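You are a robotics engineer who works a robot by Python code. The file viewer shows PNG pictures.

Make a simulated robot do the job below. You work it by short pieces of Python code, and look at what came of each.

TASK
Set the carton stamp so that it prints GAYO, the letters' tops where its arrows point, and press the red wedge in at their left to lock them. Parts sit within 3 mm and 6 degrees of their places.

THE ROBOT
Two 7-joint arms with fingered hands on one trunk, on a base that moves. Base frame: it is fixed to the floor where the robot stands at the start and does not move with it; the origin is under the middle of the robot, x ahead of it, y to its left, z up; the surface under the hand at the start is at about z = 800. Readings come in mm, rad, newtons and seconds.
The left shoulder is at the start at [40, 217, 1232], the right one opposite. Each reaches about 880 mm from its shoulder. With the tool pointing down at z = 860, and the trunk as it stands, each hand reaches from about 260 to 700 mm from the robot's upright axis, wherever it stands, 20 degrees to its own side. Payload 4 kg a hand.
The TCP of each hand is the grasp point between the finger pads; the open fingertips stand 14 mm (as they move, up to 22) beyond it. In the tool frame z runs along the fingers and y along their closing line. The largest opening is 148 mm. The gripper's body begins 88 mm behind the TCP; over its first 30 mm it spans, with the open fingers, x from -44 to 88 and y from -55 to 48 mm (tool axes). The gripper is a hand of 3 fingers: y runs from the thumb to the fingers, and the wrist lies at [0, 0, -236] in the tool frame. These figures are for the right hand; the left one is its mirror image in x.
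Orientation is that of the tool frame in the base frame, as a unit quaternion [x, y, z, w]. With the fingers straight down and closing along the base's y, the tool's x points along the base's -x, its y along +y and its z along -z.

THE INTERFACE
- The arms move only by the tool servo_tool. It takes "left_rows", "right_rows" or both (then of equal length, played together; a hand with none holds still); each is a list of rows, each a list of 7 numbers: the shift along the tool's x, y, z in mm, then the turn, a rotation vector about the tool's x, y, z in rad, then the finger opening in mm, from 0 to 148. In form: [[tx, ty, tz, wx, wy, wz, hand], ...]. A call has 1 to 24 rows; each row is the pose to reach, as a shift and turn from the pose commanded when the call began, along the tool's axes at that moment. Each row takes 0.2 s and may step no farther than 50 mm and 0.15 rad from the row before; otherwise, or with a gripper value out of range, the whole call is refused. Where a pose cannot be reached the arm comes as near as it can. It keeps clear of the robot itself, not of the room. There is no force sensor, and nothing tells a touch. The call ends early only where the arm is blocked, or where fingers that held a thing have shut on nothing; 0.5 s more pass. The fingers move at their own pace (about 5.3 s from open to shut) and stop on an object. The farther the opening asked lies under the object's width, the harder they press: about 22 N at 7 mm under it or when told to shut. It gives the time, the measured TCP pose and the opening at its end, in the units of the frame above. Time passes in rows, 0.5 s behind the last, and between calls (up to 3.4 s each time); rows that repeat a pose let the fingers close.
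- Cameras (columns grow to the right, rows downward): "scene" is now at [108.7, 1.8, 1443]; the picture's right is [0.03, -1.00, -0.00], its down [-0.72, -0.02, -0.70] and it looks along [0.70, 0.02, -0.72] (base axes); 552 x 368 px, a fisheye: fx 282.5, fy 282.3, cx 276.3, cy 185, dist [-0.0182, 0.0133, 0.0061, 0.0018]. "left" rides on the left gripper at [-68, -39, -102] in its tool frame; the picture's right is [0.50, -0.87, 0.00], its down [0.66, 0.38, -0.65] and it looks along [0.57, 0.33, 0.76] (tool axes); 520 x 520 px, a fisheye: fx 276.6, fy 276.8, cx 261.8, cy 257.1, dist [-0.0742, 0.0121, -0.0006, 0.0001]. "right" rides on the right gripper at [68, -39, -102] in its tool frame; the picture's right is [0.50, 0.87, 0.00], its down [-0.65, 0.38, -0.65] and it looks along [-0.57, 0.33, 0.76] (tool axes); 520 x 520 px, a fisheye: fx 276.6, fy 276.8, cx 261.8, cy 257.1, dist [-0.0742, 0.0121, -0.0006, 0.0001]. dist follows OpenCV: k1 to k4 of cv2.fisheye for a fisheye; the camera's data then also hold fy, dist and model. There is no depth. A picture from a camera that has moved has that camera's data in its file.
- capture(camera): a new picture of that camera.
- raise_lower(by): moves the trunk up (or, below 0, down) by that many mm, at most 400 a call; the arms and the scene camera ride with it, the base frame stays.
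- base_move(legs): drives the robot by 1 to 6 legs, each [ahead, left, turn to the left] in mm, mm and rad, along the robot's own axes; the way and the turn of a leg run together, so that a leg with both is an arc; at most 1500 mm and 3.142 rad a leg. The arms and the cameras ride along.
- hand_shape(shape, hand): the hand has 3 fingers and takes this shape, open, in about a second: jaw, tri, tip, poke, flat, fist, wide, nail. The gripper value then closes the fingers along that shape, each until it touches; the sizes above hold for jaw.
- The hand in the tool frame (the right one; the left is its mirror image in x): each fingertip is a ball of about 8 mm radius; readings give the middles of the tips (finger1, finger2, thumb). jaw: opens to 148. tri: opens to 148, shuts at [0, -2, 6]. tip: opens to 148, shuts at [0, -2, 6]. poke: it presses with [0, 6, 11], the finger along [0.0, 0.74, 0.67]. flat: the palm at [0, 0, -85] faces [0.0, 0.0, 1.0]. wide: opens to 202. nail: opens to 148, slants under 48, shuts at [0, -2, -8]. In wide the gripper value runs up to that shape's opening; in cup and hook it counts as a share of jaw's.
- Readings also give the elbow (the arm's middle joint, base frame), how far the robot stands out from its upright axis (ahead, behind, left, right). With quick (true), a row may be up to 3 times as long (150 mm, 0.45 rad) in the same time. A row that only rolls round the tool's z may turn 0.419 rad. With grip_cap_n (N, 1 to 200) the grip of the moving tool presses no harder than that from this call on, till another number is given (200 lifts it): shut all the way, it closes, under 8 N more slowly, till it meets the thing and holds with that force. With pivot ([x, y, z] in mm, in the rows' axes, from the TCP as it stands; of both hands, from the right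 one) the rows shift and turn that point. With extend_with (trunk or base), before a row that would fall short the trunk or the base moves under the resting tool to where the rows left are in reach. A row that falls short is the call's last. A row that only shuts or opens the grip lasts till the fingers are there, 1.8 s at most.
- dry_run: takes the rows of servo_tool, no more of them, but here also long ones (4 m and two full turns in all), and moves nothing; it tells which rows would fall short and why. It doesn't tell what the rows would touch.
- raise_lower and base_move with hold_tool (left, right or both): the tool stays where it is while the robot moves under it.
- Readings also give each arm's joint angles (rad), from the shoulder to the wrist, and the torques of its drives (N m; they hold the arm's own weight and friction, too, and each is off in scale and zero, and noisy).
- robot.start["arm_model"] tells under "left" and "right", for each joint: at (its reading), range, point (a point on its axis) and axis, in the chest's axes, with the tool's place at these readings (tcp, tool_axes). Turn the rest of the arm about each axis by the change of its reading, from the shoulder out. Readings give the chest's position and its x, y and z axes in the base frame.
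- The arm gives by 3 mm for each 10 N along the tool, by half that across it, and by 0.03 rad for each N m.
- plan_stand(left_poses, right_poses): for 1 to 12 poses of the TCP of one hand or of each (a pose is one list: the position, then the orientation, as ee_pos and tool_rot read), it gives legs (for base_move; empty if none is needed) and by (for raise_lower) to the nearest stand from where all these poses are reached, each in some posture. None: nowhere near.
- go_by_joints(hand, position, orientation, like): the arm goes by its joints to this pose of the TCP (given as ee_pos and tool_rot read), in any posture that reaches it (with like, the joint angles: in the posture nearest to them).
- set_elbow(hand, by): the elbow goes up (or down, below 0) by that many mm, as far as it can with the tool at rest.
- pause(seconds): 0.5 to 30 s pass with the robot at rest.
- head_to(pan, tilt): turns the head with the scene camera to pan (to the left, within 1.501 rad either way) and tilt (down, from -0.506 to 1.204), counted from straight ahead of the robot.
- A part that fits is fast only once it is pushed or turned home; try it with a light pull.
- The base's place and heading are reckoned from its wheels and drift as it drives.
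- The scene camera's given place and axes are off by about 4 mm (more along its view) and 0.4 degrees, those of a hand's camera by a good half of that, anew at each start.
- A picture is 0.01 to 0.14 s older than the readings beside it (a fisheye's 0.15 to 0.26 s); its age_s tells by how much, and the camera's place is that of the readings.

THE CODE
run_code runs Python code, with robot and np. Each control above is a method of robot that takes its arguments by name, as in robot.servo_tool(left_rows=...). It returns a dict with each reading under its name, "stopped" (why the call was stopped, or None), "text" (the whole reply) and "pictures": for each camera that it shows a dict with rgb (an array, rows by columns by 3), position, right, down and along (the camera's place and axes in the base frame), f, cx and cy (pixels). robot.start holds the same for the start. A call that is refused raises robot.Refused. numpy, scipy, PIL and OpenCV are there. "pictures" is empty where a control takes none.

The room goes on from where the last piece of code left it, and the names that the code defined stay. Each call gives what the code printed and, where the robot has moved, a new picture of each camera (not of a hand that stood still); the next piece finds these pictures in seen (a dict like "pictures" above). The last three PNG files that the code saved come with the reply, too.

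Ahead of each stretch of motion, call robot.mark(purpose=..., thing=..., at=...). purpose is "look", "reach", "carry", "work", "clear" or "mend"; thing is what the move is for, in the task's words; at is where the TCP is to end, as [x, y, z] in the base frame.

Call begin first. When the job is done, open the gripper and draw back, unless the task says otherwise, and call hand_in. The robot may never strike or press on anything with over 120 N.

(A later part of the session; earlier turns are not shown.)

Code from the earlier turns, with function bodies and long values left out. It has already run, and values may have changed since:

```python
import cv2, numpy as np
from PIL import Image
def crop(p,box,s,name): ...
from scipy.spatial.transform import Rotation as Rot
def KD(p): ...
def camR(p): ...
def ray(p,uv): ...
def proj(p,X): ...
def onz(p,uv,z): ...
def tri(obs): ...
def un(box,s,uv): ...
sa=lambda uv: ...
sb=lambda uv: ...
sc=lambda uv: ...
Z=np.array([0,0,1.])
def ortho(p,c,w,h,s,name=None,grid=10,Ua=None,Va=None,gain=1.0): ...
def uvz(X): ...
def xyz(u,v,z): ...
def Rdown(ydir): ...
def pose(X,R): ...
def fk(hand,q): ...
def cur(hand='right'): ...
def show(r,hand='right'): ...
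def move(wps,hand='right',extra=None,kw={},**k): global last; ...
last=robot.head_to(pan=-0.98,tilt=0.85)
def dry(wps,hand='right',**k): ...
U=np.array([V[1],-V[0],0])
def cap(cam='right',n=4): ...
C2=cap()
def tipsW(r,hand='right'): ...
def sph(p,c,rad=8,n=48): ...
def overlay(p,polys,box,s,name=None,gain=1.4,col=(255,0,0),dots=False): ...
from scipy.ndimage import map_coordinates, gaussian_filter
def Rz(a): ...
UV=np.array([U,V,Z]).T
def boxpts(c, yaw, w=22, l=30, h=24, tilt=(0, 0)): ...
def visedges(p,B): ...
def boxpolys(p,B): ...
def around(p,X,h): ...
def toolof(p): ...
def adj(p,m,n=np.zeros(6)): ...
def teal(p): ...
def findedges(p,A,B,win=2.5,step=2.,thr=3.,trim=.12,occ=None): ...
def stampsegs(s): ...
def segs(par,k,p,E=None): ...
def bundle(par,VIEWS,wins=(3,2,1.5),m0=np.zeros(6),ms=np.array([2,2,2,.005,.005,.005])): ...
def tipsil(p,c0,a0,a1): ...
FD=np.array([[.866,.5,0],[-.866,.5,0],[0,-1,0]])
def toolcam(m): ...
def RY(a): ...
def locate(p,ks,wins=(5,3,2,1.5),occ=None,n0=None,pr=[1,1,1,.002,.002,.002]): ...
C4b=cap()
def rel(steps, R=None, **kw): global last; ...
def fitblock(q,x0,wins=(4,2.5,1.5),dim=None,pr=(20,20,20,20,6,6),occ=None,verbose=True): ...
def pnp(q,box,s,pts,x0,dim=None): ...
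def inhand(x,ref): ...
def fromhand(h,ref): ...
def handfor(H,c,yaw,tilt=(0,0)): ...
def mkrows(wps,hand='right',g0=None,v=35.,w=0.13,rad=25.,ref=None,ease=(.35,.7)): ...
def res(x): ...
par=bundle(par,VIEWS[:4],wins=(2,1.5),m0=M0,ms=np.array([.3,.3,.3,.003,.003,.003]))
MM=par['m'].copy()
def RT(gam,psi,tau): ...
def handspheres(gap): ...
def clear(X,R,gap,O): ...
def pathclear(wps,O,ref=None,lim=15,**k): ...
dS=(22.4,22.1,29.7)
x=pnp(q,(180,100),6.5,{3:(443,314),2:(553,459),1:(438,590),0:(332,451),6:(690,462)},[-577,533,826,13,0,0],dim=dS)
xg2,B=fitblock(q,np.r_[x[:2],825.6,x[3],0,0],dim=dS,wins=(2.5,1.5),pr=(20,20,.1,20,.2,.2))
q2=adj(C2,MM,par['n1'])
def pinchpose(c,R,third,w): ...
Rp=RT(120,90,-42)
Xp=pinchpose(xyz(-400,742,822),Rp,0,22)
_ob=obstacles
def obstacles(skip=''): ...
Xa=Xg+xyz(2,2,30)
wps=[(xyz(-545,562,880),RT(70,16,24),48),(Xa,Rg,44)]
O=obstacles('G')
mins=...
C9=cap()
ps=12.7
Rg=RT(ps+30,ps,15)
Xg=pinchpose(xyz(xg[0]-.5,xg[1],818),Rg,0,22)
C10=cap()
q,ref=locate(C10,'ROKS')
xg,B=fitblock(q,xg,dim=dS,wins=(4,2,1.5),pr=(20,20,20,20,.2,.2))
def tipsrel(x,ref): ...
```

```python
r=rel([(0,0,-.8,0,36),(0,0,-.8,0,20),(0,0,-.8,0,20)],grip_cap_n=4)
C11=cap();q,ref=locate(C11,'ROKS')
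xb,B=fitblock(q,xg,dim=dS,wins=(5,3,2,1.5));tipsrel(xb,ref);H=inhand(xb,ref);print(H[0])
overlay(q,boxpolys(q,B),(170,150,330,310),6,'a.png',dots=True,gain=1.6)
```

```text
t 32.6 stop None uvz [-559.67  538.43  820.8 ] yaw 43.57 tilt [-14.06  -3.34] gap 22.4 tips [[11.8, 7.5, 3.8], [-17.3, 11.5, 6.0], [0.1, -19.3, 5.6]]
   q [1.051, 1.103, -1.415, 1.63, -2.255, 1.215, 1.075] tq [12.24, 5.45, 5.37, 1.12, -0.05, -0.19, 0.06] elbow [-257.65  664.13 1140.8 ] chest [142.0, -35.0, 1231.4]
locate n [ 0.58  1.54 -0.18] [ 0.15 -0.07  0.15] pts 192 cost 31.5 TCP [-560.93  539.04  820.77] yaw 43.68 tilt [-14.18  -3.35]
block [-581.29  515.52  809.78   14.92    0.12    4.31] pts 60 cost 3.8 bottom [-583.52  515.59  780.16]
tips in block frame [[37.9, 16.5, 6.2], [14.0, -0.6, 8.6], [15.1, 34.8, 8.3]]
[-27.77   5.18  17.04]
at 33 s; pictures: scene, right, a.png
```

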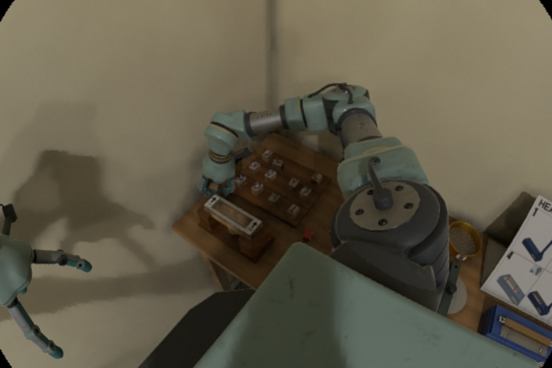

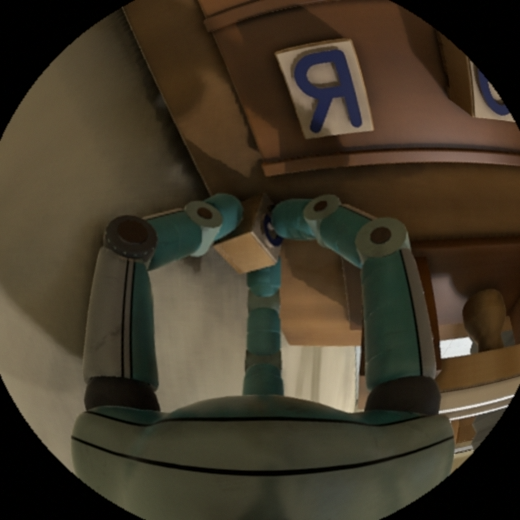

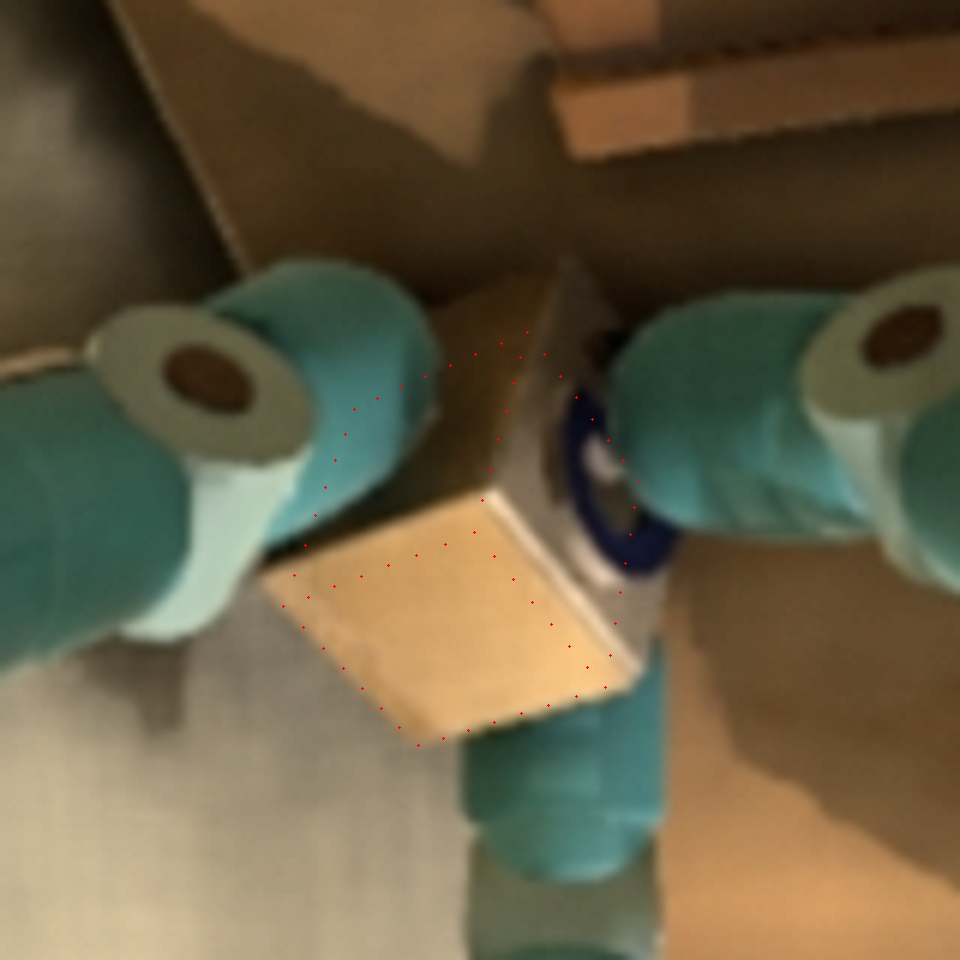

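```python
def grads(p):
    if 'gx' not in p:
        a=gaussian_filter(p['rgb'].astype(float),(.8,.8,0));p['gy'],p['gx']=np.gradient(a,axis=(0,1))
        bad=cv2.dilate(((a[...,1]>a[...,0]*1.03)|(a[...,2]>a[...,0]*1.0)).astype(np.uint8),np.ones((5,5)))>0
        p['gx'][bad]=0;p['gy'][bad]=0
def coarse(q,x,dim,rng=16):
    grads(q);best=(-1,)
    for dy in (-6,-3,0,3,6):
        x1=np.array(x,float);x1[3]+=dy;B=boxpts(x1[:3],x1[3],*dim,tilt=x1[4:]);Q=[];N=[]
        for i,j in visedges(q,B):
            uv=proj(q,np.linspace(B[i],B[j],14)[1:-1]);d=uv[-1]-uv[0];d/=np.linalg.norm(d);Q.append(uv);N.append(np.tile([-d[1],d[0]],(12,1)))
        Q=np.vstack(Q).round().astype(int);N=np.vstack(N);s=np.arange(-rng,rng+1)
        yy=np.clip(Q[:,1]+s[:,None,None],0,519);xx=np.clip(Q[:,0]+s[None,:,None],0,519)
        g=np.linalg.norm(q['gx'][yy,xx]*N[:,0,None]+q['gy'][yy,xx]*N[:,1,None],axis=-1);sc=np.sqrt(np.minimum(g,20)).sum(-1)
        i,j=np.unravel_index(sc.argmax(),sc.shape)
        if sc[i,j]>best[0]:
            c=UV@x1[:3];o,d=ray(q,proj(q,c)+[s[j],s[i]]);x1[:3]=uvz(o+d*np.linalg.norm(c-o));best=(sc[i,j],x1)
    return best[1]
def track(ks,H,dim,name='a.png',box=(170,150,350,320),n0=None):
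    p=cap();q,ref=locate(p,ks,n0=n0) if ks else (adj(p,MM),toolof(p))
    x,B=fitblock(q,coarse(q,fromhand(H,ref),dim),dim=dim,wins=(3,2,1.5),pr=(2,2,2,6,6,6));H2=inhand(x,ref)
    print('in hand',H2[0],'moved',H2[0]-H[0],'turned',np.degrees(Rot.from_matrix(H[1].T@H2[1]).as_rotvec()));tipsrel(x,ref)
    overlay(q,boxpolys(q,B),box,1000/(box[2]-box[0]),name,dots=True,gain=1.6);return q,ref,x,H2
q,ref,xb,H=track('ROKS',inhand(xg,ref),dS)
robot.mark(purpose='mend',thing='letter G',at=xyz(-398,748,830).tolist())
r=rel([(0,0,2,0,20),(3,0,4,0,20),(9,1,4,0,20),(15,2,4,0,20),(18,2,4,0,20)])
q,ref,xb,H=track('ROKS',H,dS,'b.png')
```

```text
locate n [ 0.58  1.54 -0.17] [ 0.14 -0.06  0.15] pts 193 cost 31.6 TCP [-560.93  539.04  820.77] yaw 43.68 tilt [-14.18  -3.35]
block [-567.56  536.1   827.68   14.16    1.36    3.78] pts 114 cost 4.0 bottom [-569.52  536.8   798.05]
in hand [-8.18 -3.11 -4.87] moved [ 2.78  2.68 -3.39] turned [2.16 3.14 1.29]
tips in block frame [[20.5, -0.2, -13.0], [-3.1, -17.5, -9.8], [-2.5, 17.8, -10.8]]
t 34.2 stop None uvz [-540.47  538.34  824.  ] yaw 43.57 tilt [-14.06  -3.34] gap 22.2 tips [[11.8, 7.5, 3.8], [-16.3, 10.5, 5.6], [0.1, -19.3, 5.6]]
   q [1.033, 1.15, -1.412, 1.707, -2.274, 1.211, 1.114] tq [11.25, 6.06, 5.18, 0.68, -0.09, -0.15, 0.03] elbow [-242.31  670.86 1144.3 ] chest [141.9, -35.1, 1231.4]
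locate n [-1.41 -0.92 -2.75] [-0.08  0.01 -0.05] pts 158 cost 21.6 TCP [-538.31  539.76  821.62] yaw 43.39 tilt [-13.99  -3.29]
block [-544.76  537.59  829.05   11.43    1.51    3.24] pts 119 cost 3.1 bottom [-546.44  538.37  799.41]
in hand [-7.65 -3.57 -5.49] moved [ 0.53 -0.46 -0.62] turned [ 0.07 -0.34 -2.47]
tips in block frame [[20.0, -0.0, -13.6], [-2.4, -17.0, -10.1], [-3.7, 17.0, -11.3]]
at 34 s; pictures: scene, right, a.png, b.png
```

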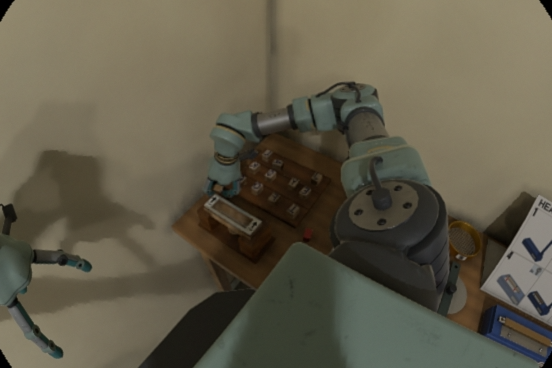

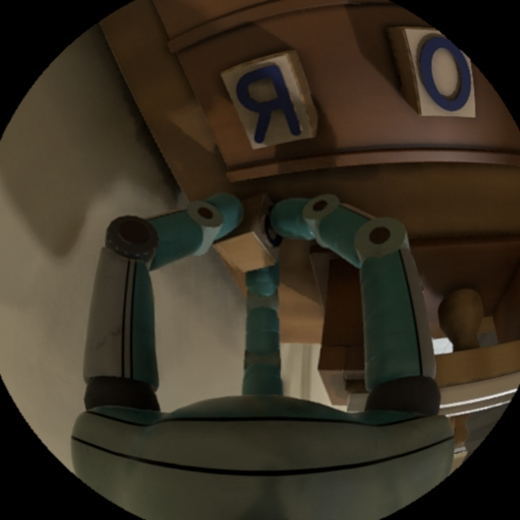

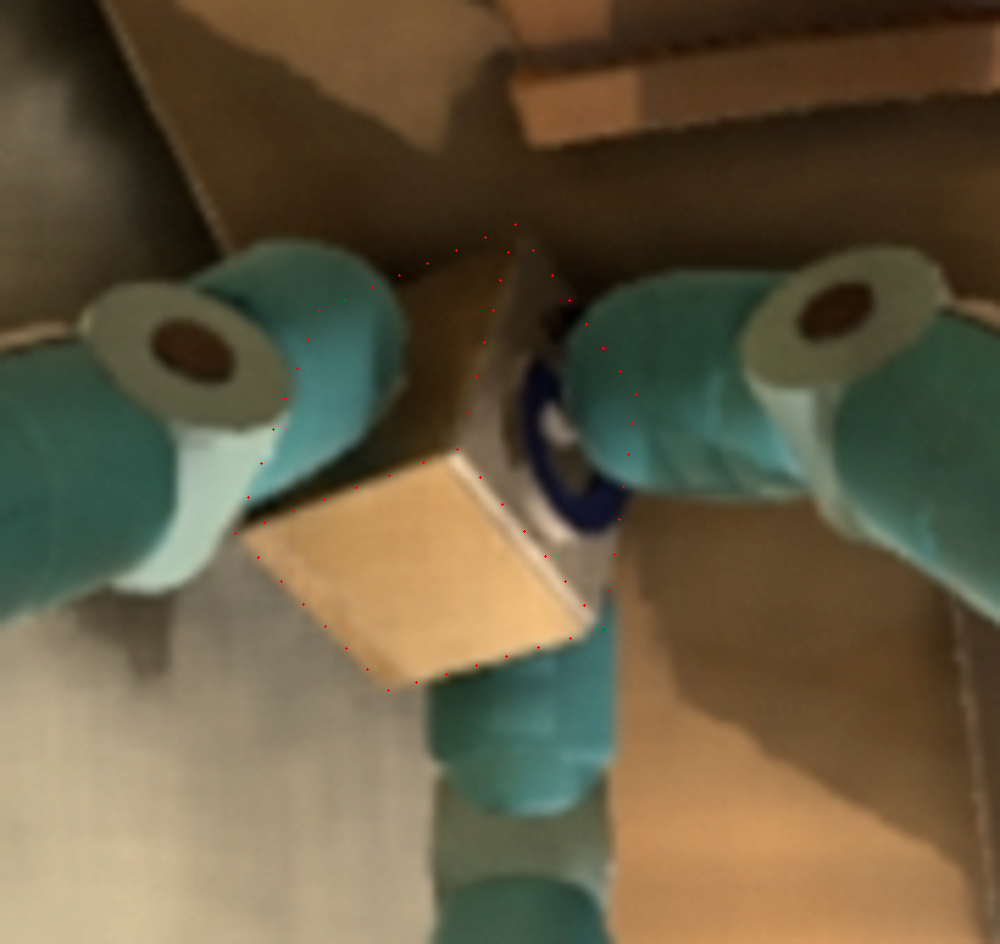

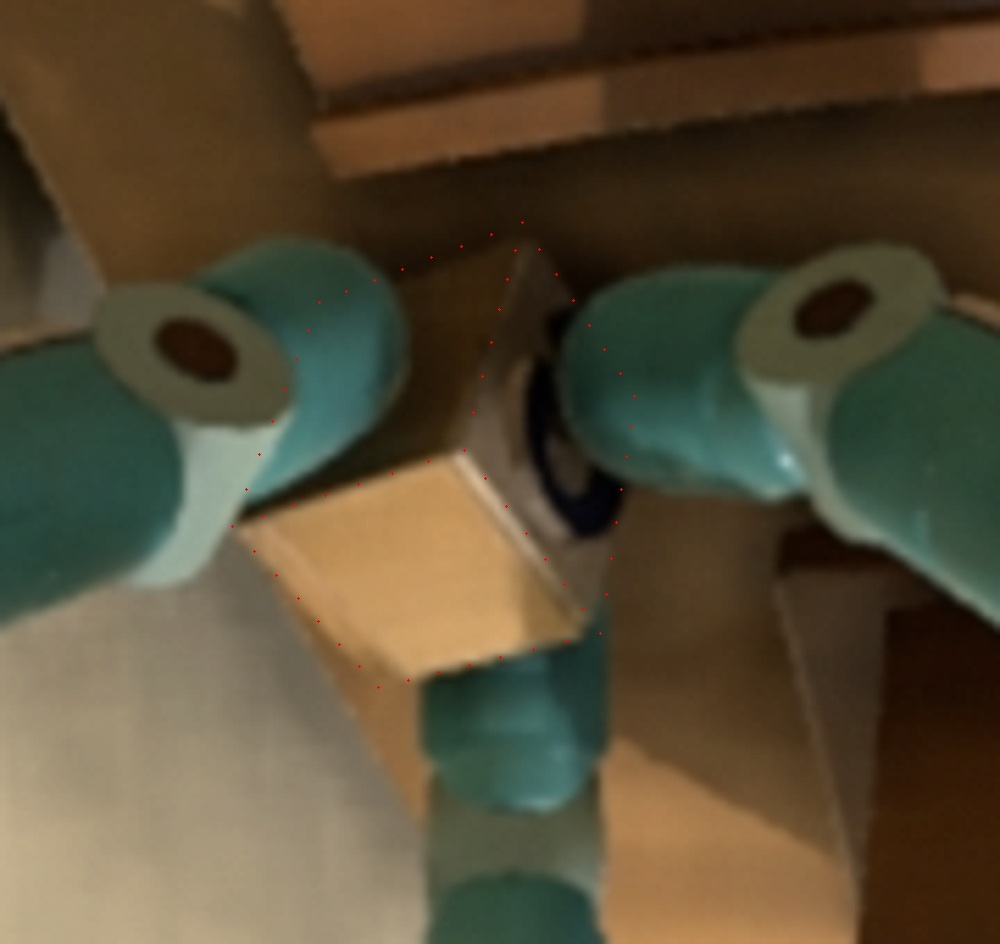

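```python
O=obstacles('G');res_=[]
for yaw in (-30,-20,-10,0,10):
  for u in range(-415,-384,5):
    for v in range(720,756,5):
      for tau in (45,):
        Rp=RT(120+yaw,90+yaw,-tau);Xp=pinchpose(xyz(u,v,822),Rp,0,20);c=clear(Xp,Rp,36,O);c.pop('board');k=min(c,key=c.get);res_.append((c[k][0],k,c[k][1],yaw,u,v,tau))
res_.sort(reverse=True)
for a in res_[:14]: print(a)
q4=adj(C4b,MM,par['n3']);ortho(q4,xyz(-400,735,806),160,120,6,'a.png',10,gain=1.8)
```

```text
(2.7, 'S', 'th_1', 10, -400, 730, 45)
(2.7, 'J', 'f2_1', 0, -395, 735, 45)
(2.2, 'E', 'f2_1', -20, -385, 740, 45)
(2.1, 'A', 'th_1', -10, -390, 740, 45)
(2.0, 'E', 'f2_1', 10, -395, 725, 45)
(1.8, 'S', 'th_1', 10, -400, 725, 45)
(1.5, 'J', 'f2_2', -20, -385, 745, 45)
(1.3, 'Y', 'f2_1', -10, -395, 725, 45)
(1.2, 'A', 'th_1', -20, -390, 755, 45)
(1.0, 'Y', 'f2_1', -30, -385, 755, 45)
(0.8, 'J', 'f2_1', 10, -400, 735, 45)
(0.7, 'A', 'th_1', 0, -400, 735, 45)
(0.6, 'S', 'th_1', 10, -405, 735, 45)
(0.6, 'A', 'th_1', 10, -405, 740, 45)
at 34 s; pictures: a.png
```

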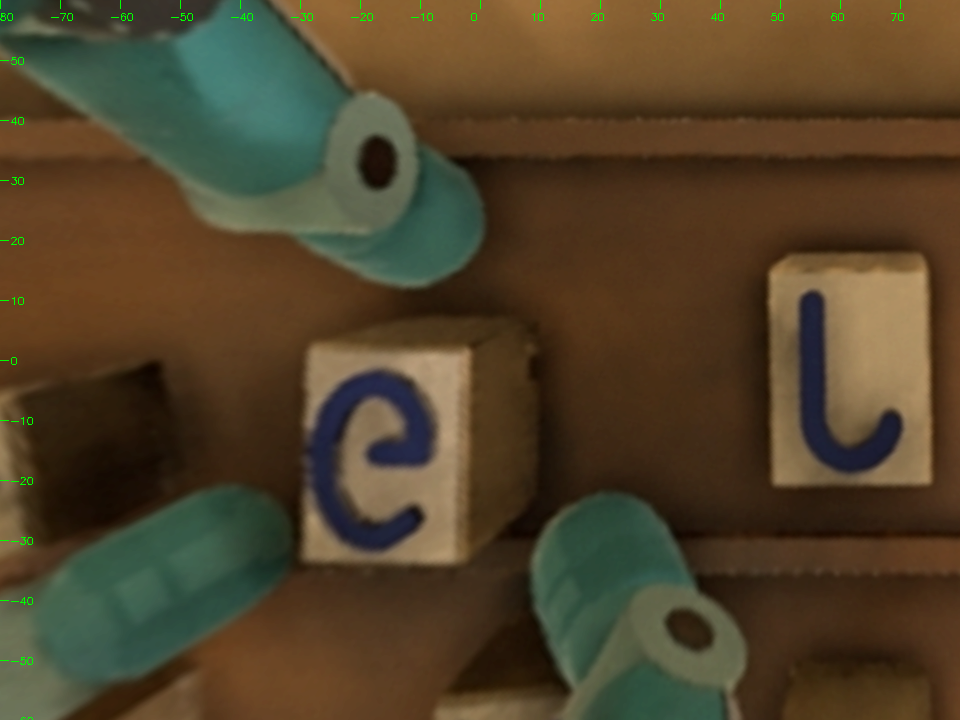

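```python
def layhand(H,e,yaw,rot):
    # standing-block frame: x = letter normal, z = letter bottom; e = middle of the edge that touches
    Rb=UV@Rz(yaw+90)@Rot.from_rotvec([0,-np.radians(rot),0]).as_matrix();c=UV@np.array(e,float)-Rb@[-11.2,0,-29.7];R=Rb@H[1].T;return c-R@H[0],R
H=(np.array([-8.6,-3.1,-4.0]),H[1]@Rz(1.2))
res_=[]
for yaw in (-20,-15,-10,-5,0):
  for u in range(-398,-380,2):
    for v in range(744,764,2):
        Xp,Rp=layhand(H,[u,v,804.6],yaw,57);c=clear(Xp,Rp,33,O);c.pop('board');k=min(c,key=c.get);res_.append((c[k][0],k,c[k][1],yaw,u,v))
res_.sort(reverse=True);print(res_[:8])
_,_,_,yawp,up,vp=res_[0];Xp,Rp=layhand(H,[up,vp,805.6],yawp,57);print(uvz(Xp))
wps=[(ref[0]+xyz(-2,6,30),ref[1],20),(xyz(-530,575,868),RT(50,20,10),20),(xyz(-470,660,872),RT(80,50,-12),20)]
pathclear(wps,O,ref=ref,rad=15)
wps2=[(Xp+xyz(-12,-10,36),Rp,20),(Xp+8*Z,Rp,20)]
pathclear(wps2,O,ref=wps[-1][:2],rad=15)
def blockclear(wps,H,dim,O,ref,**k):
    best={};g=np.array([[a,b,c] for a in(-.5,0,.5) for b in(-.5,0,.5) for c in(0,-.5,-1)])*dim
    for w in mkrows(wps,ref=ref,v=3,w=.03,**k):
        X=ref[0]+ref[1]@w[:3];R=ref[1]@Rot.from_rotvec(w[3:6]).as_matrix();C=uvz(X+R@H[0]+g@(R@H[1]).T)
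        for n,(c,h,yaw) in O.items():
            d=np.abs((C-c)@Rz(yaw))-h;d=np.linalg.norm(np.maximum(d,0),axis=1)+np.minimum(d.max(1),0);best[n]=min(best.get(n,1e9),round(float(d.min()),1))
    print('load',{a:b for a,b in best.items() if b<20})
blockclear(wps,H,dS,O,ref,rad=15);blockclear(wps2,H,dS,O,wps[-1][:2],rad=15);dry(wps+wps2,w=.2)
```

```text
[(3.3, 'S', 'th_0', 0, -394, 748), (3.2, 'E', 'f2_0', 0, -392, 748), (3.2, 'A', 'th_1', 0, -394, 750), (2.8, 'J', 'f2_1', -5, -388, 750), (2.7, 'A', 'th_1', 0, -394, 752), (2.5, 'E', 'f2_1', -5, -390, 748), (2.4, 'S', 'th_0', 0, -394, 746), (2.3, 'E', 'f2_1', -5, -392, 744)]
[-395.37  738.42  834.72]
{'table': (7.9, 'f1_2'), 'board': (5.2, 'th_2'), 'cradle': (6.5, 'f2_0')}
{'board': (13.5, 'th_2'), 'A': (11.4, 'th_1'), 'Y': (11.1, 'f2_1'), 'S': (13.6, 'th_0'), 'J': (9.6, 'f2_1'), 'E': (13.9, 'f2_0')}
load {'table': 2.2, 'board': 10.0, 'O': 16.6, 'S': 13.7, 'K': 19.3, 'R': 11.8}
load {'table': 17.6, 'board': 4.1, 'A': 14.8, 'S': 10.5}
every row is in reach
right fingertips at the last pose, as now bent (base frame): [[842.0, -114.0, 851.0], [819.0, -118.0, 833.0], [840.0, -92.0, 832.0]]
at 34 s; pictures: scene
```

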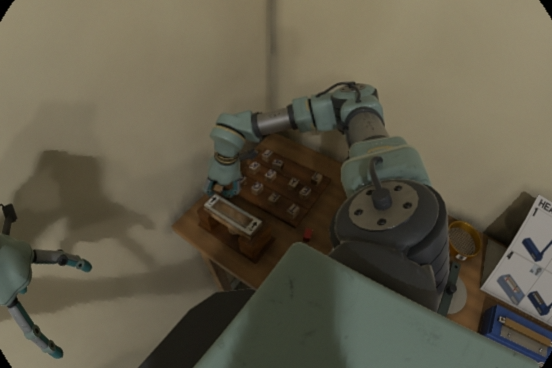

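```python
Xp,Rp=layhand(H,[-393,749,805.6],0,57)
wps2=[(Xp+xyz(-12,-10,38),Rp,20),(Xp+8*Z,Rp,20)]
print(len(mkrows(wps+wps2,ref=ref,v=22,w=.135,rad=15)))
r=move(wps+wps2,ref=ref,v=22,w=.135,rad=15)
q,ref,xb,H2=track('AJYEL',H,dS,'b.png');print('aim',uvz(Xp+8*Z))
```

```text
18
t 38.4 stop None uvz [-397.79  739.97  846.7 ] yaw 127.84 tilt [ 2.   40.89] gap 22.9 tips [[11.8, 7.5, 3.8], [-16.3, 10.5, 5.6], [0.1, -19.3, 5.6]]
   q [1.628, 1.178, -2.459, 1.848, -2.875, 1.719, 0.009] tq [10.11, -2.03, 3.82, -0.43, -0.22, 0.13, 0.13] elbow [-247.28  682.17 1220.3 ] chest [140.6, -35.2, 1232.2]
locate n [0.93 1.77 0.46] [ 0.08 -0.02 -0.2 ] pts 199 cost 24.9 TCP [-399.27  739.01  846.76] yaw 127.41 tilt [ 2.35 40.79]
block [-398.65  729.16  843.52   87.74   57.53   -0.76] pts 109 cost 2.3 bottom [-398.32  754.21  827.57]
in hand [-8.47 -3.72 -4.71] moved [ 0.13 -0.62 -0.71] turned [-0.42 -0.37 -1.28]
tips in block frame [[20.9, 0.4, -13.2], [-1.5, -16.6, -9.6], [-2.9, 17.4, -10.6]]
aim [-394.37  739.42  842.72]
at 38 s; pictures: scene, right, b.png
```

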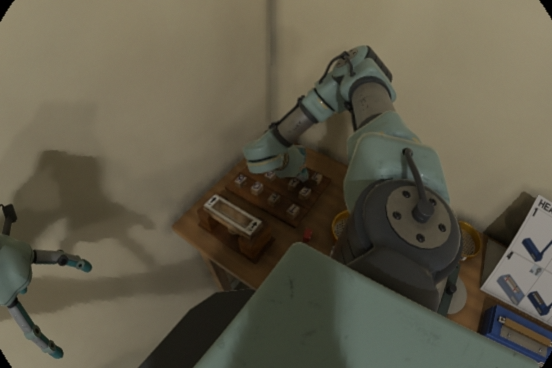

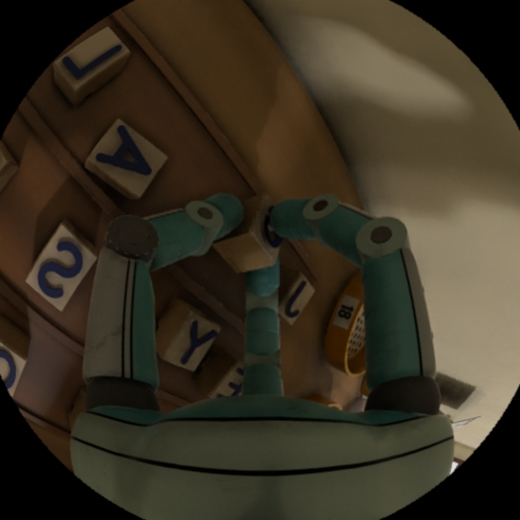

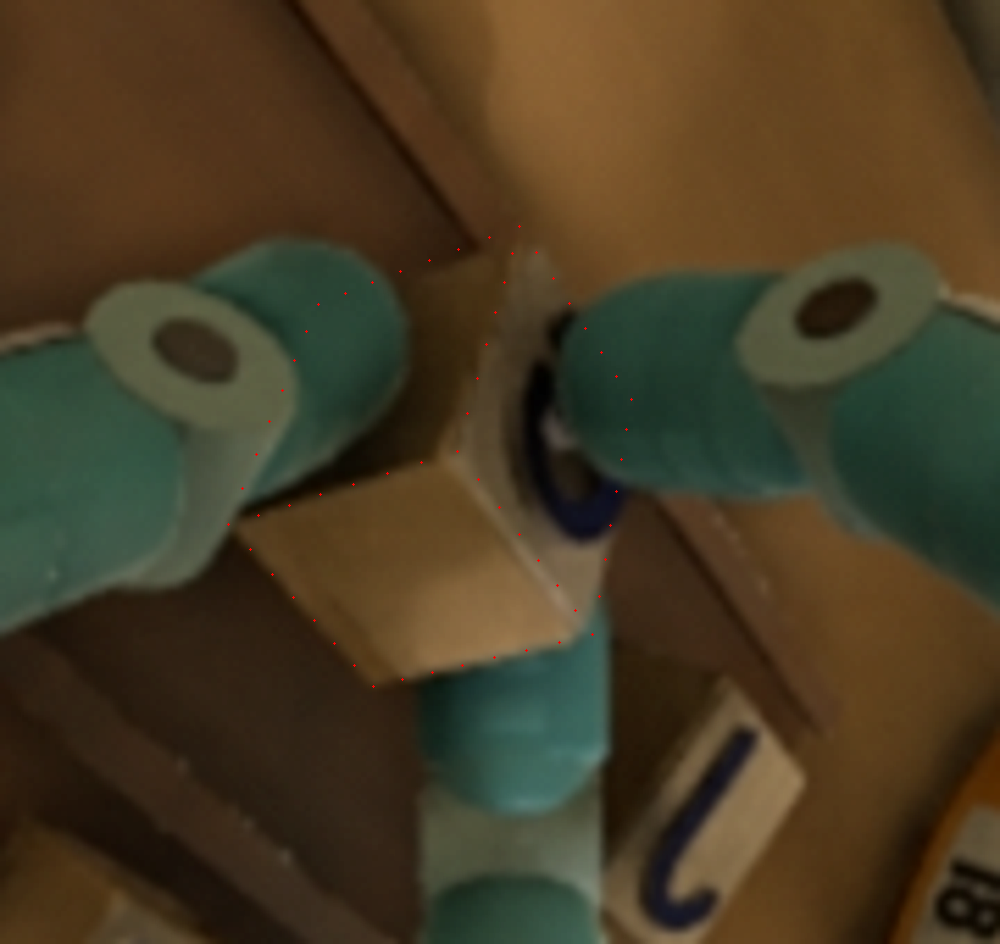

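```python
r=rel([(2,0,-3,0,20),(4,0,-8,0,20),(4,0,-11,0,20)],R=ref[1])
q,ref,xb,H2=track('AJYELS',H2,dS,'b.png');print(clear(*ref,33,O))
```

```text
t 39.3 stop None uvz [-392.41  738.27  835.3 ] yaw 127.84 tilt [ 2.   40.89] gap 22.2 tips [[13.0, 6.7, 5.1], [-16.3, 10.5, 5.6], [0.1, -19.3, 5.6]]
   q [1.592, 1.171, -2.452, 1.84, -2.882, 1.702, 0.038] tq [9.43, -0.87, 2.84, -0.6, -0.14, -0.01, 0.18] elbow [-246.68  677.69 1213.4 ] chest [140.1, -35.1, 1232.2]
locate n [ 1.73  2.39 -0.58] [0.28 0.14 0.02] pts 541 cost 68.6 TCP [-396.62  737.35  834.39] yaw 127.50 tilt [ 1.98 40.63]
block [-395.02  726.91  830.01   88.88   62.78   -2.4 ] pts 129 cost 4.3 bottom [-394.01  753.31  816.45]
in hand [-10.    -3.52  -4.26] moved [-1.53  0.2   0.45] turned [-1.61 -5.55  1.86]
tips in block frame [[21.1, 2.4, -16.5], [-1.6, -15.3, -9.8], [-2.0, 18.7, -9.8]]
{'wall': (112.3, 'cam'), 'table': (16.5, 'th_2'), 'board': (2.9, 'th_2'), 'stamp': (81.4, 'body'), 'cradle': (81.2, 'body'), 'post': (194.5, 'body'), 'sieve': (120.2, 'f2_0'), 'A': (3.0, 'th_1'), 'Y': (6.6, 'f2_1'), 'O': (54.0, 'th_0'), 'S': (3.6, 'th_0'), 'J': (6.6, 'f2_1'), 'E': (3.9, 'f2_0'), 'T': (62.5, 'f2_0'), 'L': (58.7, 'th_1'), 'F': (52.5, 'body'), 'K': (52.1, 'th_0'), 'R': (85.5, 'th_0')}
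at 39 s; pictures: scene, right, b.png
```

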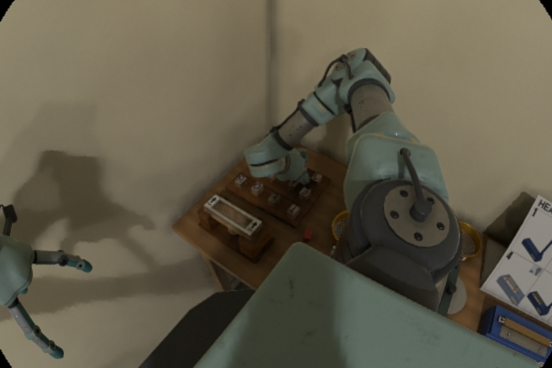

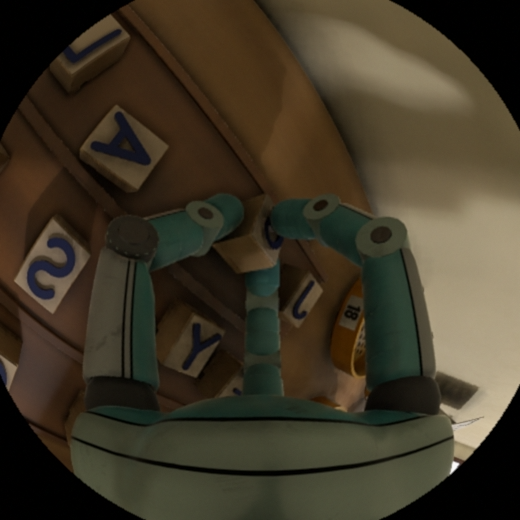

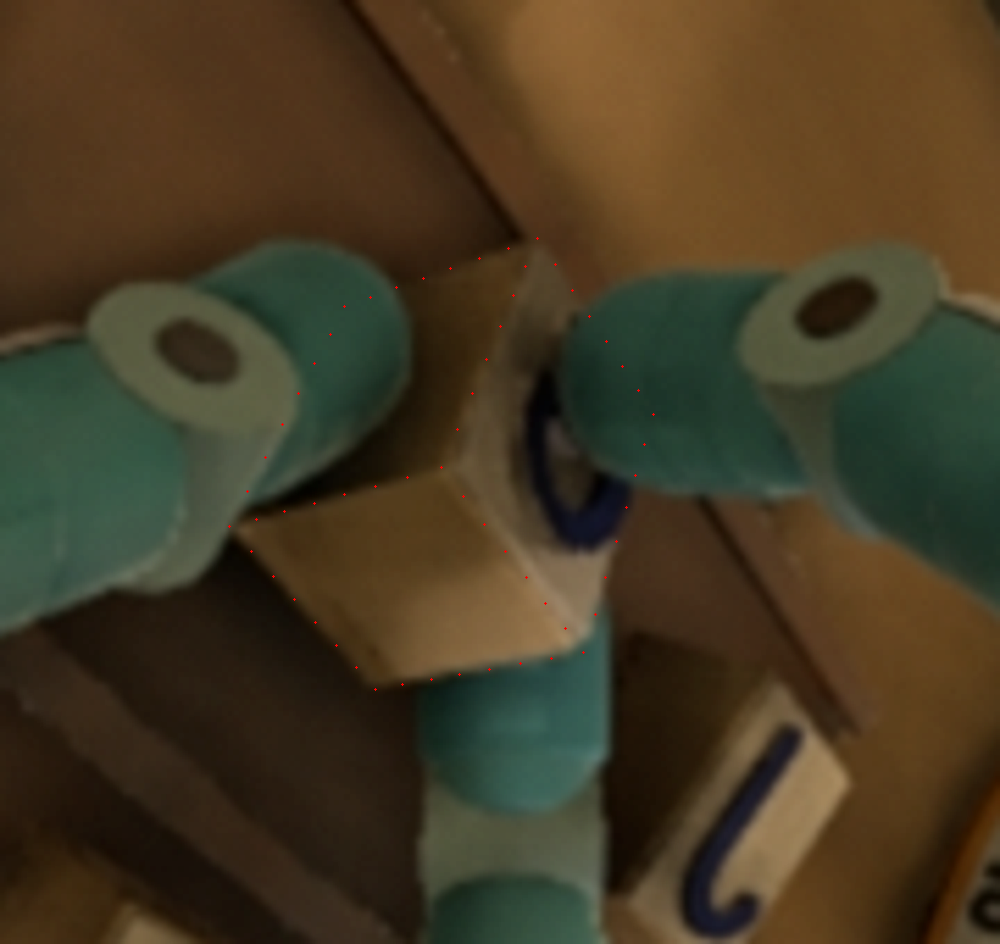

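```python
r=rel([(0,-.3,-1.5,0,20),(0,-.3,-1.5,0,34),(0,-.3,-1.5,0,34)],R=ref[1])
p=cap();q,ref=locate(p,'AJYELS');dB=tuple(par['dim'][1:])
xb,B=fitblock(q,coarse(q,[-394,733,828,0,0,0],dB),dim=dB,wins=(3,2,1.5),pr=(3,3,1,6,2,2));tipsrel(xb,ref)
overlay(q,boxpolys(q,B),(170,150,350,320),5.5,'a.png',dots=True,gain=1.8)
```

```text
t 40.7 stop None uvz [-394.12  739.63  834.  ] yaw 127.84 tilt [ 2.   40.89] gap 33.2 tips [[20.7, 12.2, 5.5], [-20.9, 13.4, 5.4], [-0.1, -24.7, 6.8]]
   q [1.585, 1.169, -2.45, 1.834, -2.882, 1.696, 0.044] tq [10.45, -1.14, 3.67, -0.68, -0.12, 0.2, 0.01] elbow [-248.98  678.51 1211.6 ] chest [140.6, -35.2, 1232.1]
locate n [ 0.46  1.53 -2.74] [ 0.1  -0.03  0.08] pts 283 cost 31.6 TCP [-394.88  739.77  831.71] yaw 127.75 tilt [ 2.07 40.8 ]
block [-393.75  735.31  829.31   -1.61    0.42   -1.12] pts 153 cost 6.5 bottom [-393.31  735.47  806.93]
tips in block frame [[-0.7, 25.3, 15.5], [20.7, -0.0, -9.6], [-22.7, 0.7, -11.1]]
at 41 s; pictures: scene, right, a.png
```

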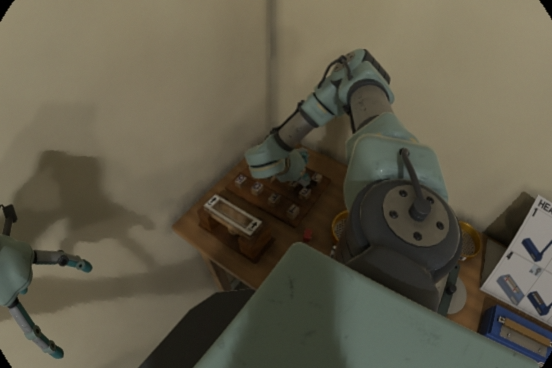

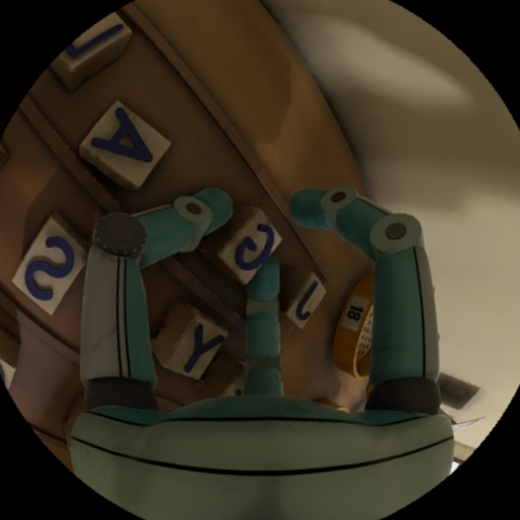

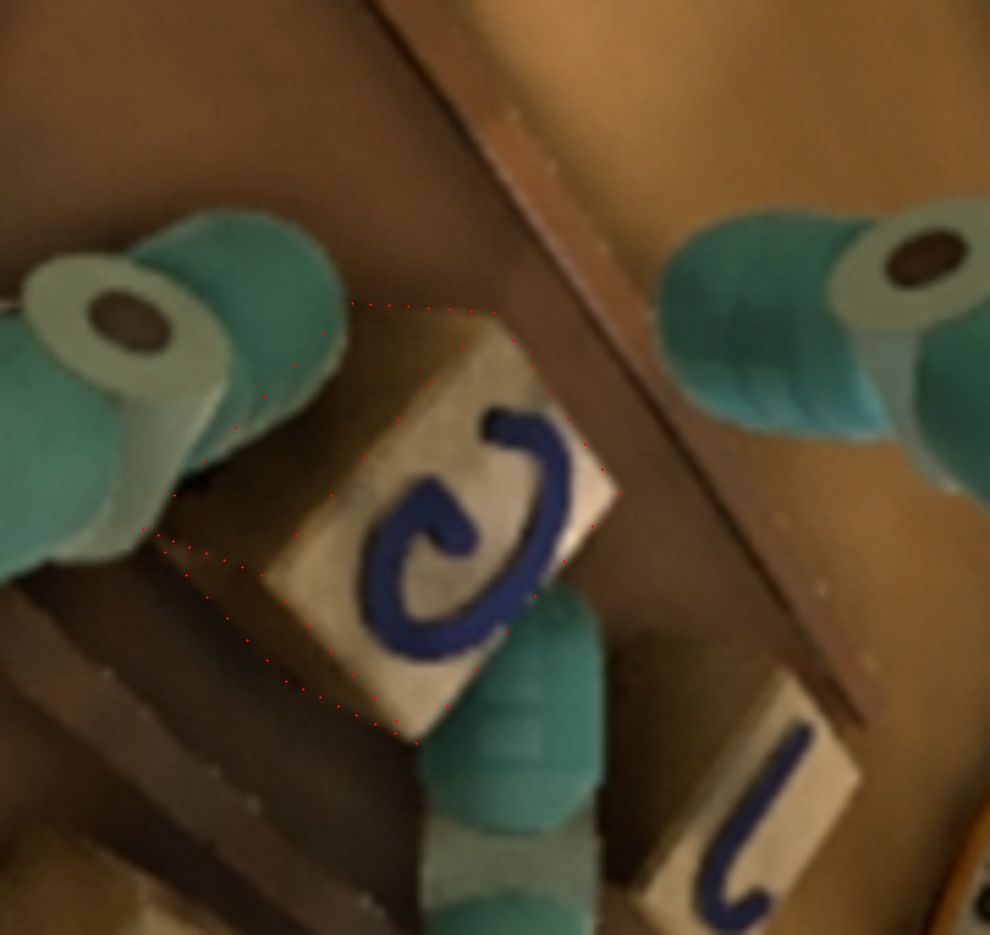

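```python
par['G']=np.array([xb[0],xb[1],xb[3]]);zt=par['dim'][0]
def pinchpose(c,R,third,w):
    r=(w+15)/np.sqrt(3);return np.array(c)-R@(-FD[third]*r/2+[0,0,6])
def grasppose(b,tau,off=-1.,dep=5.2,zt=zt):
    R=RT(b[2]-30,b[2],tau);return pinchpose(xyz(b[0],b[1],zt-dep)+off*(Rz(b[2])@U),R,1,29.7),R
Xg,Rg=grasppose(par['G'],6);O=obstacles('');print(uvz(Xg),clear(Xg,Rg,46,O))
wps=[(ref[0]+xyz(0,-3,24),RT(116,90,-37),34),(xyz(-400,735,860),RT(60,100,-12),46),(Xg+27*Z,Rg,46)]
pathclear(wps,O,ref=ref,rad=8,g0=34);rows=mkrows(wps,ref=ref,v=14,w=.148,rad=8,g0=34,ease=(.5,));print(len(rows));dry(wps,w=.3)
```

```text
[-406.95  735.68  830.09] {'wall': (139.8, 'f2_0'), 'table': (17.7, 'th_2'), 'board': (4.2, 'th_2'), 'stamp': (185.8, 'f1_0'), 'cradle': (166.8, 'f1_0'), 'post': (267.2, 'cam'), 'sieve': (114.5, 'cam'), 'G': (3.0, 'f1_2'), 'A': (1.4, 'f2_2'), 'Y': (-4.1, 'f1_2'), 'O': (89.2, 'f1_1'), 'S': (43.7, 'f2_2'), 'J': (29.1, 'th_1'), 'E': (27.4, 'f1_1'), 'T': (78.7, 'f1_0'), 'L': (46.6, 'f2_1'), 'F': (66.7, 'f1_1'), 'K': (67.7, 'f2_1'), 'R': (123.3, 'f2_1')}
{'board': (1.5, 'th_2'), 'G': (0.4, 'f2_2'), 'A': (3.4, 'th_1'), 'Y': (9.0, 'f2_1'), 'S': (4.1, 'th_0'), 'J': (3.8, 'f2_1'), 'E': (2.8, 'f2_0')}
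21
every row is in reach
right fingertips at the last pose, as now bent (base frame): [[811.0, -92.0, 849.0], [849.0, -75.0, 853.0], [845.0, -118.0, 849.0]]
at 41 s; pictures: scene
```

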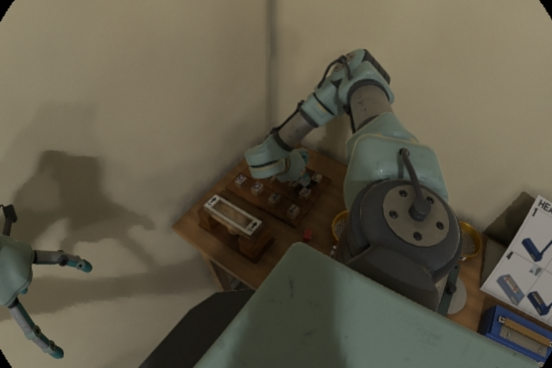

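```python
g=par['G'];Rg=RY(120+g[2]);Xg=pinchpose(xyz(g[0],g[1]+3,zt-5),Rg,0,22);print(uvz(Xg),clear(Xg,Rg,39,O))
Rm=RT(120+g[2],90,-20);Xm=pinchpose(xyz(g[0],g[1]+2,zt-4),Rm,0,22)
wps=[(Xm,Rm,38),(Xg,Rg,39)];pathclear(wps,O,ref=ref,rad=4,g0=34)
robot.mark(purpose='mend',thing='letter G',at=Xg.tolist())
r=move(wps,ref=ref,v=8,w=.085,rad=4,g0=34)
p=cap();q,ref=locate(p,'AJYELS');print('aim',uvz(Xg))
xb,B=fitblock(q,coarse(q,xb,dB),dim=dB,wins=(3,2,1.5),pr=(3,3,1,6,.5,.5));tipsrel(xb,ref)
overlay(q,boxpolys(q,B),(170,150,350,320),5.5,'a.png',dots=True,gain=1.8)
```

```text
[-393.45  748.99  828.98] {'wall': (119.7, 'cam'), 'table': (18.2, 'f1_2'), 'board': (4.7, 'f1_2'), 'stamp': (220.8, 'f2_0'), 'cradle': (201.8, 'f2_0'), 'post': (288.3, 'f2_0'), 'sieve': (122.8, 'f2_0'), 'G': (3.9, 'f2_2'), 'A': (12.2, 'th_1'), 'Y': (26.1, 'f2_2'), 'O': (96.6, 'th_1'), 'S': (37.1, 'th_1'), 'J': (1.6, 'f2_1'), 'E': (33.4, 'f2_1'), 'T': (104.3, 'f2_1'), 'L': (63.2, 'th_1'), 'F': (104.1, 'f2_1'), 'K': (73.8, 'th_1'), 'R': (119.5, 'th_0')}
{'table': (13.6, 'th_2'), 'board': (0.1, 'th_2'), 'G': (0.8, 'f2_2'), 'A': (3.2, 'th_1'), 'Y': (8.9, 'f2_1'), 'S': (3.1, 'th_0'), 'J': (0.2, 'f2_1'), 'E': (1.9, 'f2_0')}
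t 43.6 stop None uvz [-390.41  748.4   829.7 ] yaw 118.63 tilt [ 0.16 -0.04] gap 38.9 tips [[23.7, 14.4, 5.7], [-24.3, 15.0, 6.2], [-0.5, -26.7, 6.2]]
   q [1.557, 1.466, -2.121, 1.457, -1.827, 1.185, -0.852] tq [7.33, -0.83, 4.83, -0.68, 0.12, 0.03, 0.02] elbow [-153.24  709.86 1215.6 ] chest [141.9, -35.1, 1230.0]
locate n [ 0.62  1.56 -1.39] [ 0.14 -0.16  0.21] pts 355 cost 36.4 TCP [-393.64  749.77  828.7 ] yaw 118.77 tilt [-0.06 -0.08]
aim [-393.45  748.99  828.98]
block [-391.27  733.77  827.77   -0.85    0.7    -0.68] pts 150 cost 12.9 bottom [-391.01  734.05  805.4 ]
tips in block frame [[-1.9, 43.6, -5.3], [22.4, 2.2, -5.6], [-25.6, 2.3, -5.0]]
at 44 s; pictures: scene, right, a.png
```

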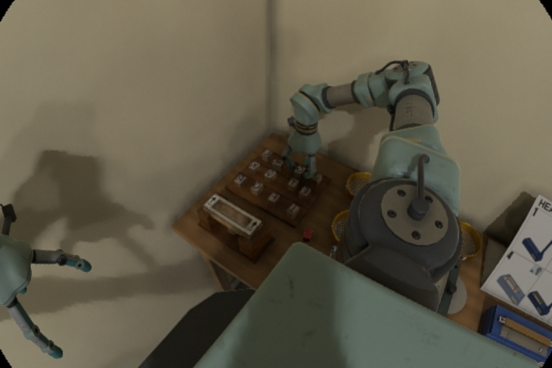

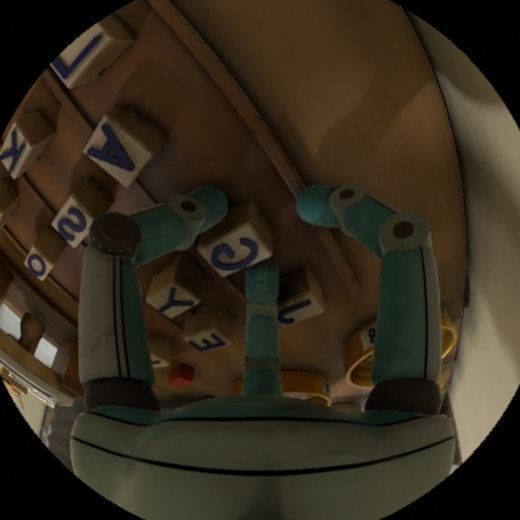

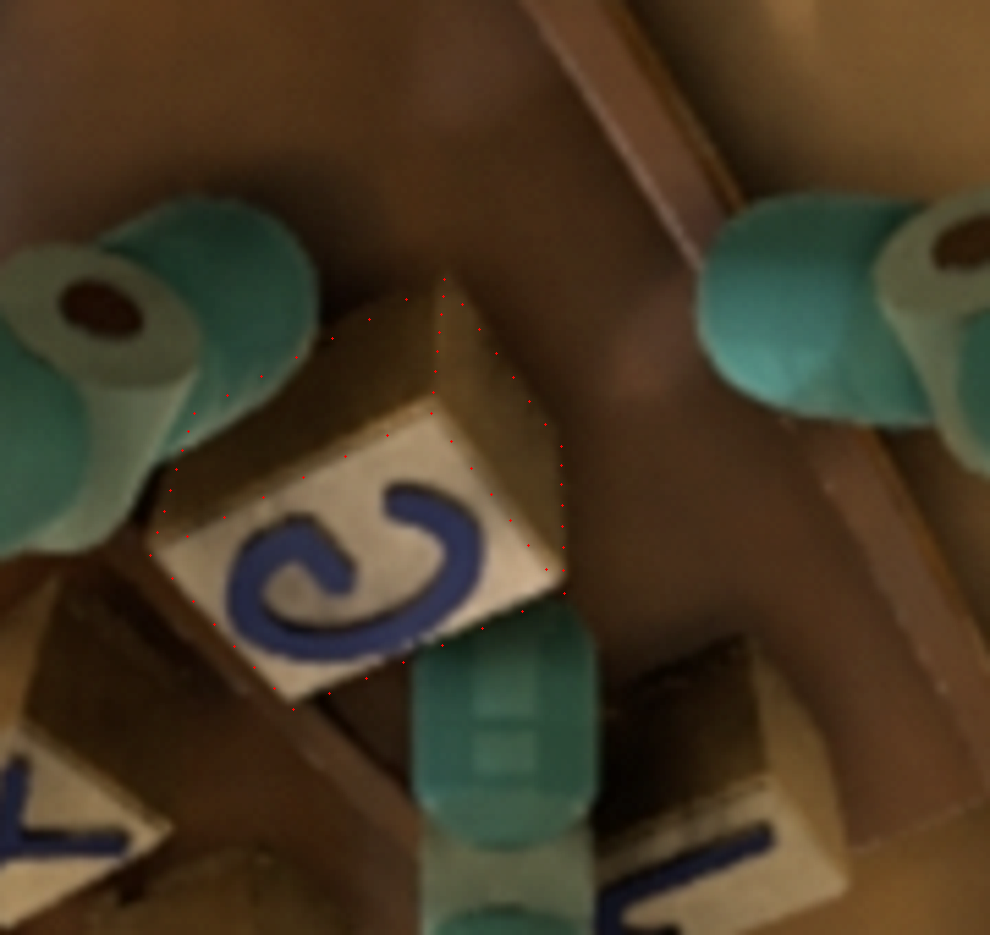

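```python
H=inhand(xb,ref)
r=rel([(.7,-.5,0,0,33),(.7,-.5,0,0,20),(.7,-.5,0,0,20),(.7,-.5,2,0,20),(.7,-.5,6,0,20)],grip_cap_n=4)
q,ref,xb,H=track('AYELS',H,dB,'a.png',box=(200,180,310,290))
```

```text
t 45.6 stop None uvz [-392.36  748.73  834.4 ] yaw 118.63 tilt [ 0.16 -0.04] gap 22.4 tips [[10.7, 6.0, 3.5], [-14.8, 10.9, 5.8], [0.7, -19.7, 6.0]]
   q [1.569, 1.473, -2.114, 1.466, -1.841, 1.21, -0.855] tq [7.54, 0.0, 4.91, -0.73, -0.02, 0.01, 0.03] elbow [-150.64  709.14 1212.1 ] chest [141.9, -35.1, 1230.0]
locate n [ 1.49  2.66 -2.69] [-0.14 -0.04  0.05] pts 420 cost 56.6 TCP [-394.78  748.37  832.55] yaw 118.63 tilt [ 0.28 -0.03]
block [-390.8   733.63  830.6     1.57    1.62    2.14] pts 112 cost 3.0 bottom [-391.64  734.27  808.25]
in hand [-14.84  -3.58   1.98] moved [0.33 2.05 1.03] turned [0.88 3.15 2.53]
tips in block frame [[-3.0, 27.0, -2.5], [13.0, 6.5, -3.5], [-21.2, 6.4, -5.1]]
at 46 s; pictures: scene, right, a.png
```

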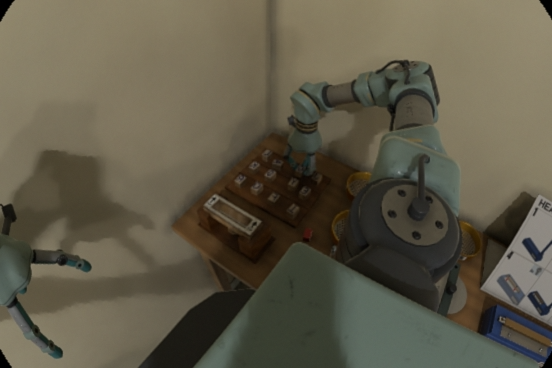

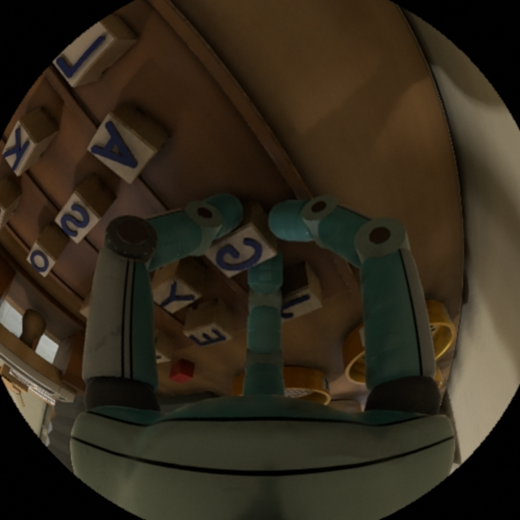

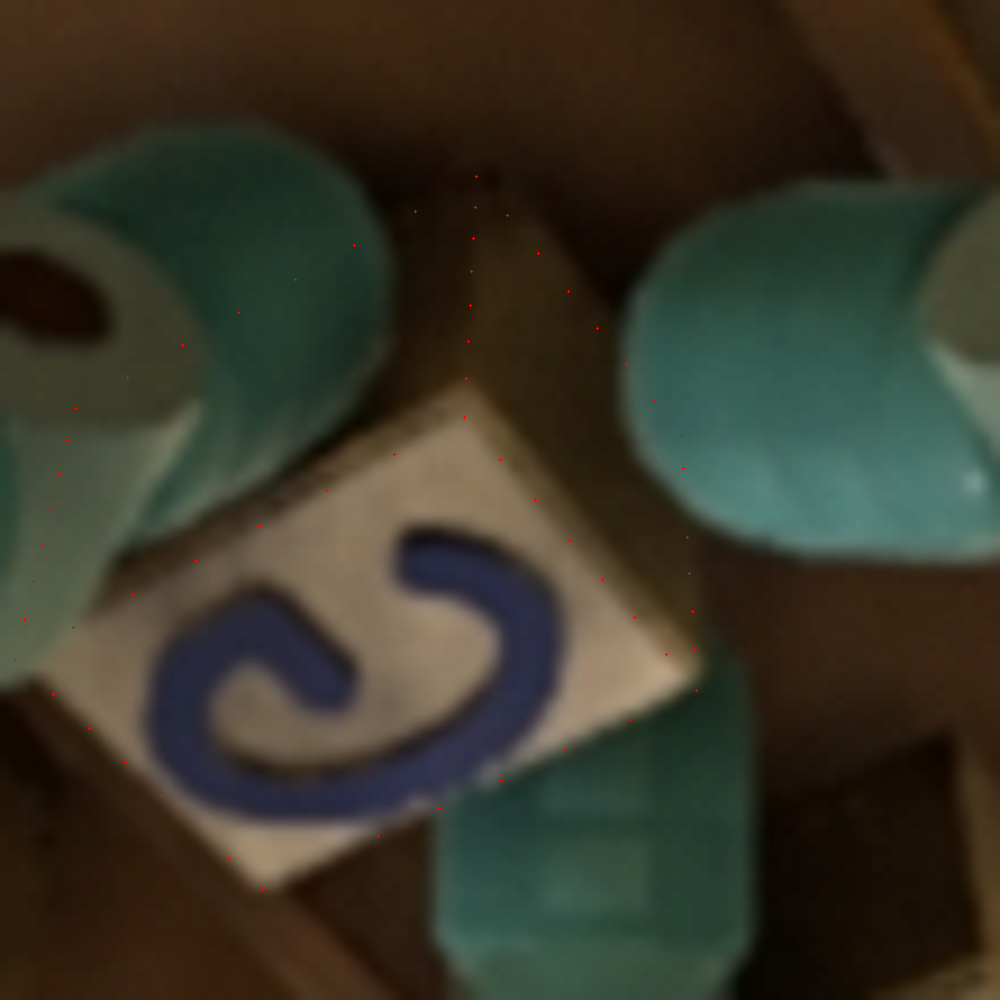

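```python
qG=q;refG=ref
Image.fromarray(np.hstack([overlay(C10,[],(265,30,380,145),5.5,gain=1.5),overlay(C4b,[],(215,180,305,270),632/90,gain=2.2)[:632]])).save('a.png')
Image.fromarray(np.hstack([overlay(C4b,[],(260,58,368,166),5.5,gain=2.2),overlay(C9,[],(400,15,508,123),5.5,gain=1.5)])).save('b.png')
```

```text
at 46 s; pictures: a.png, b.png
```

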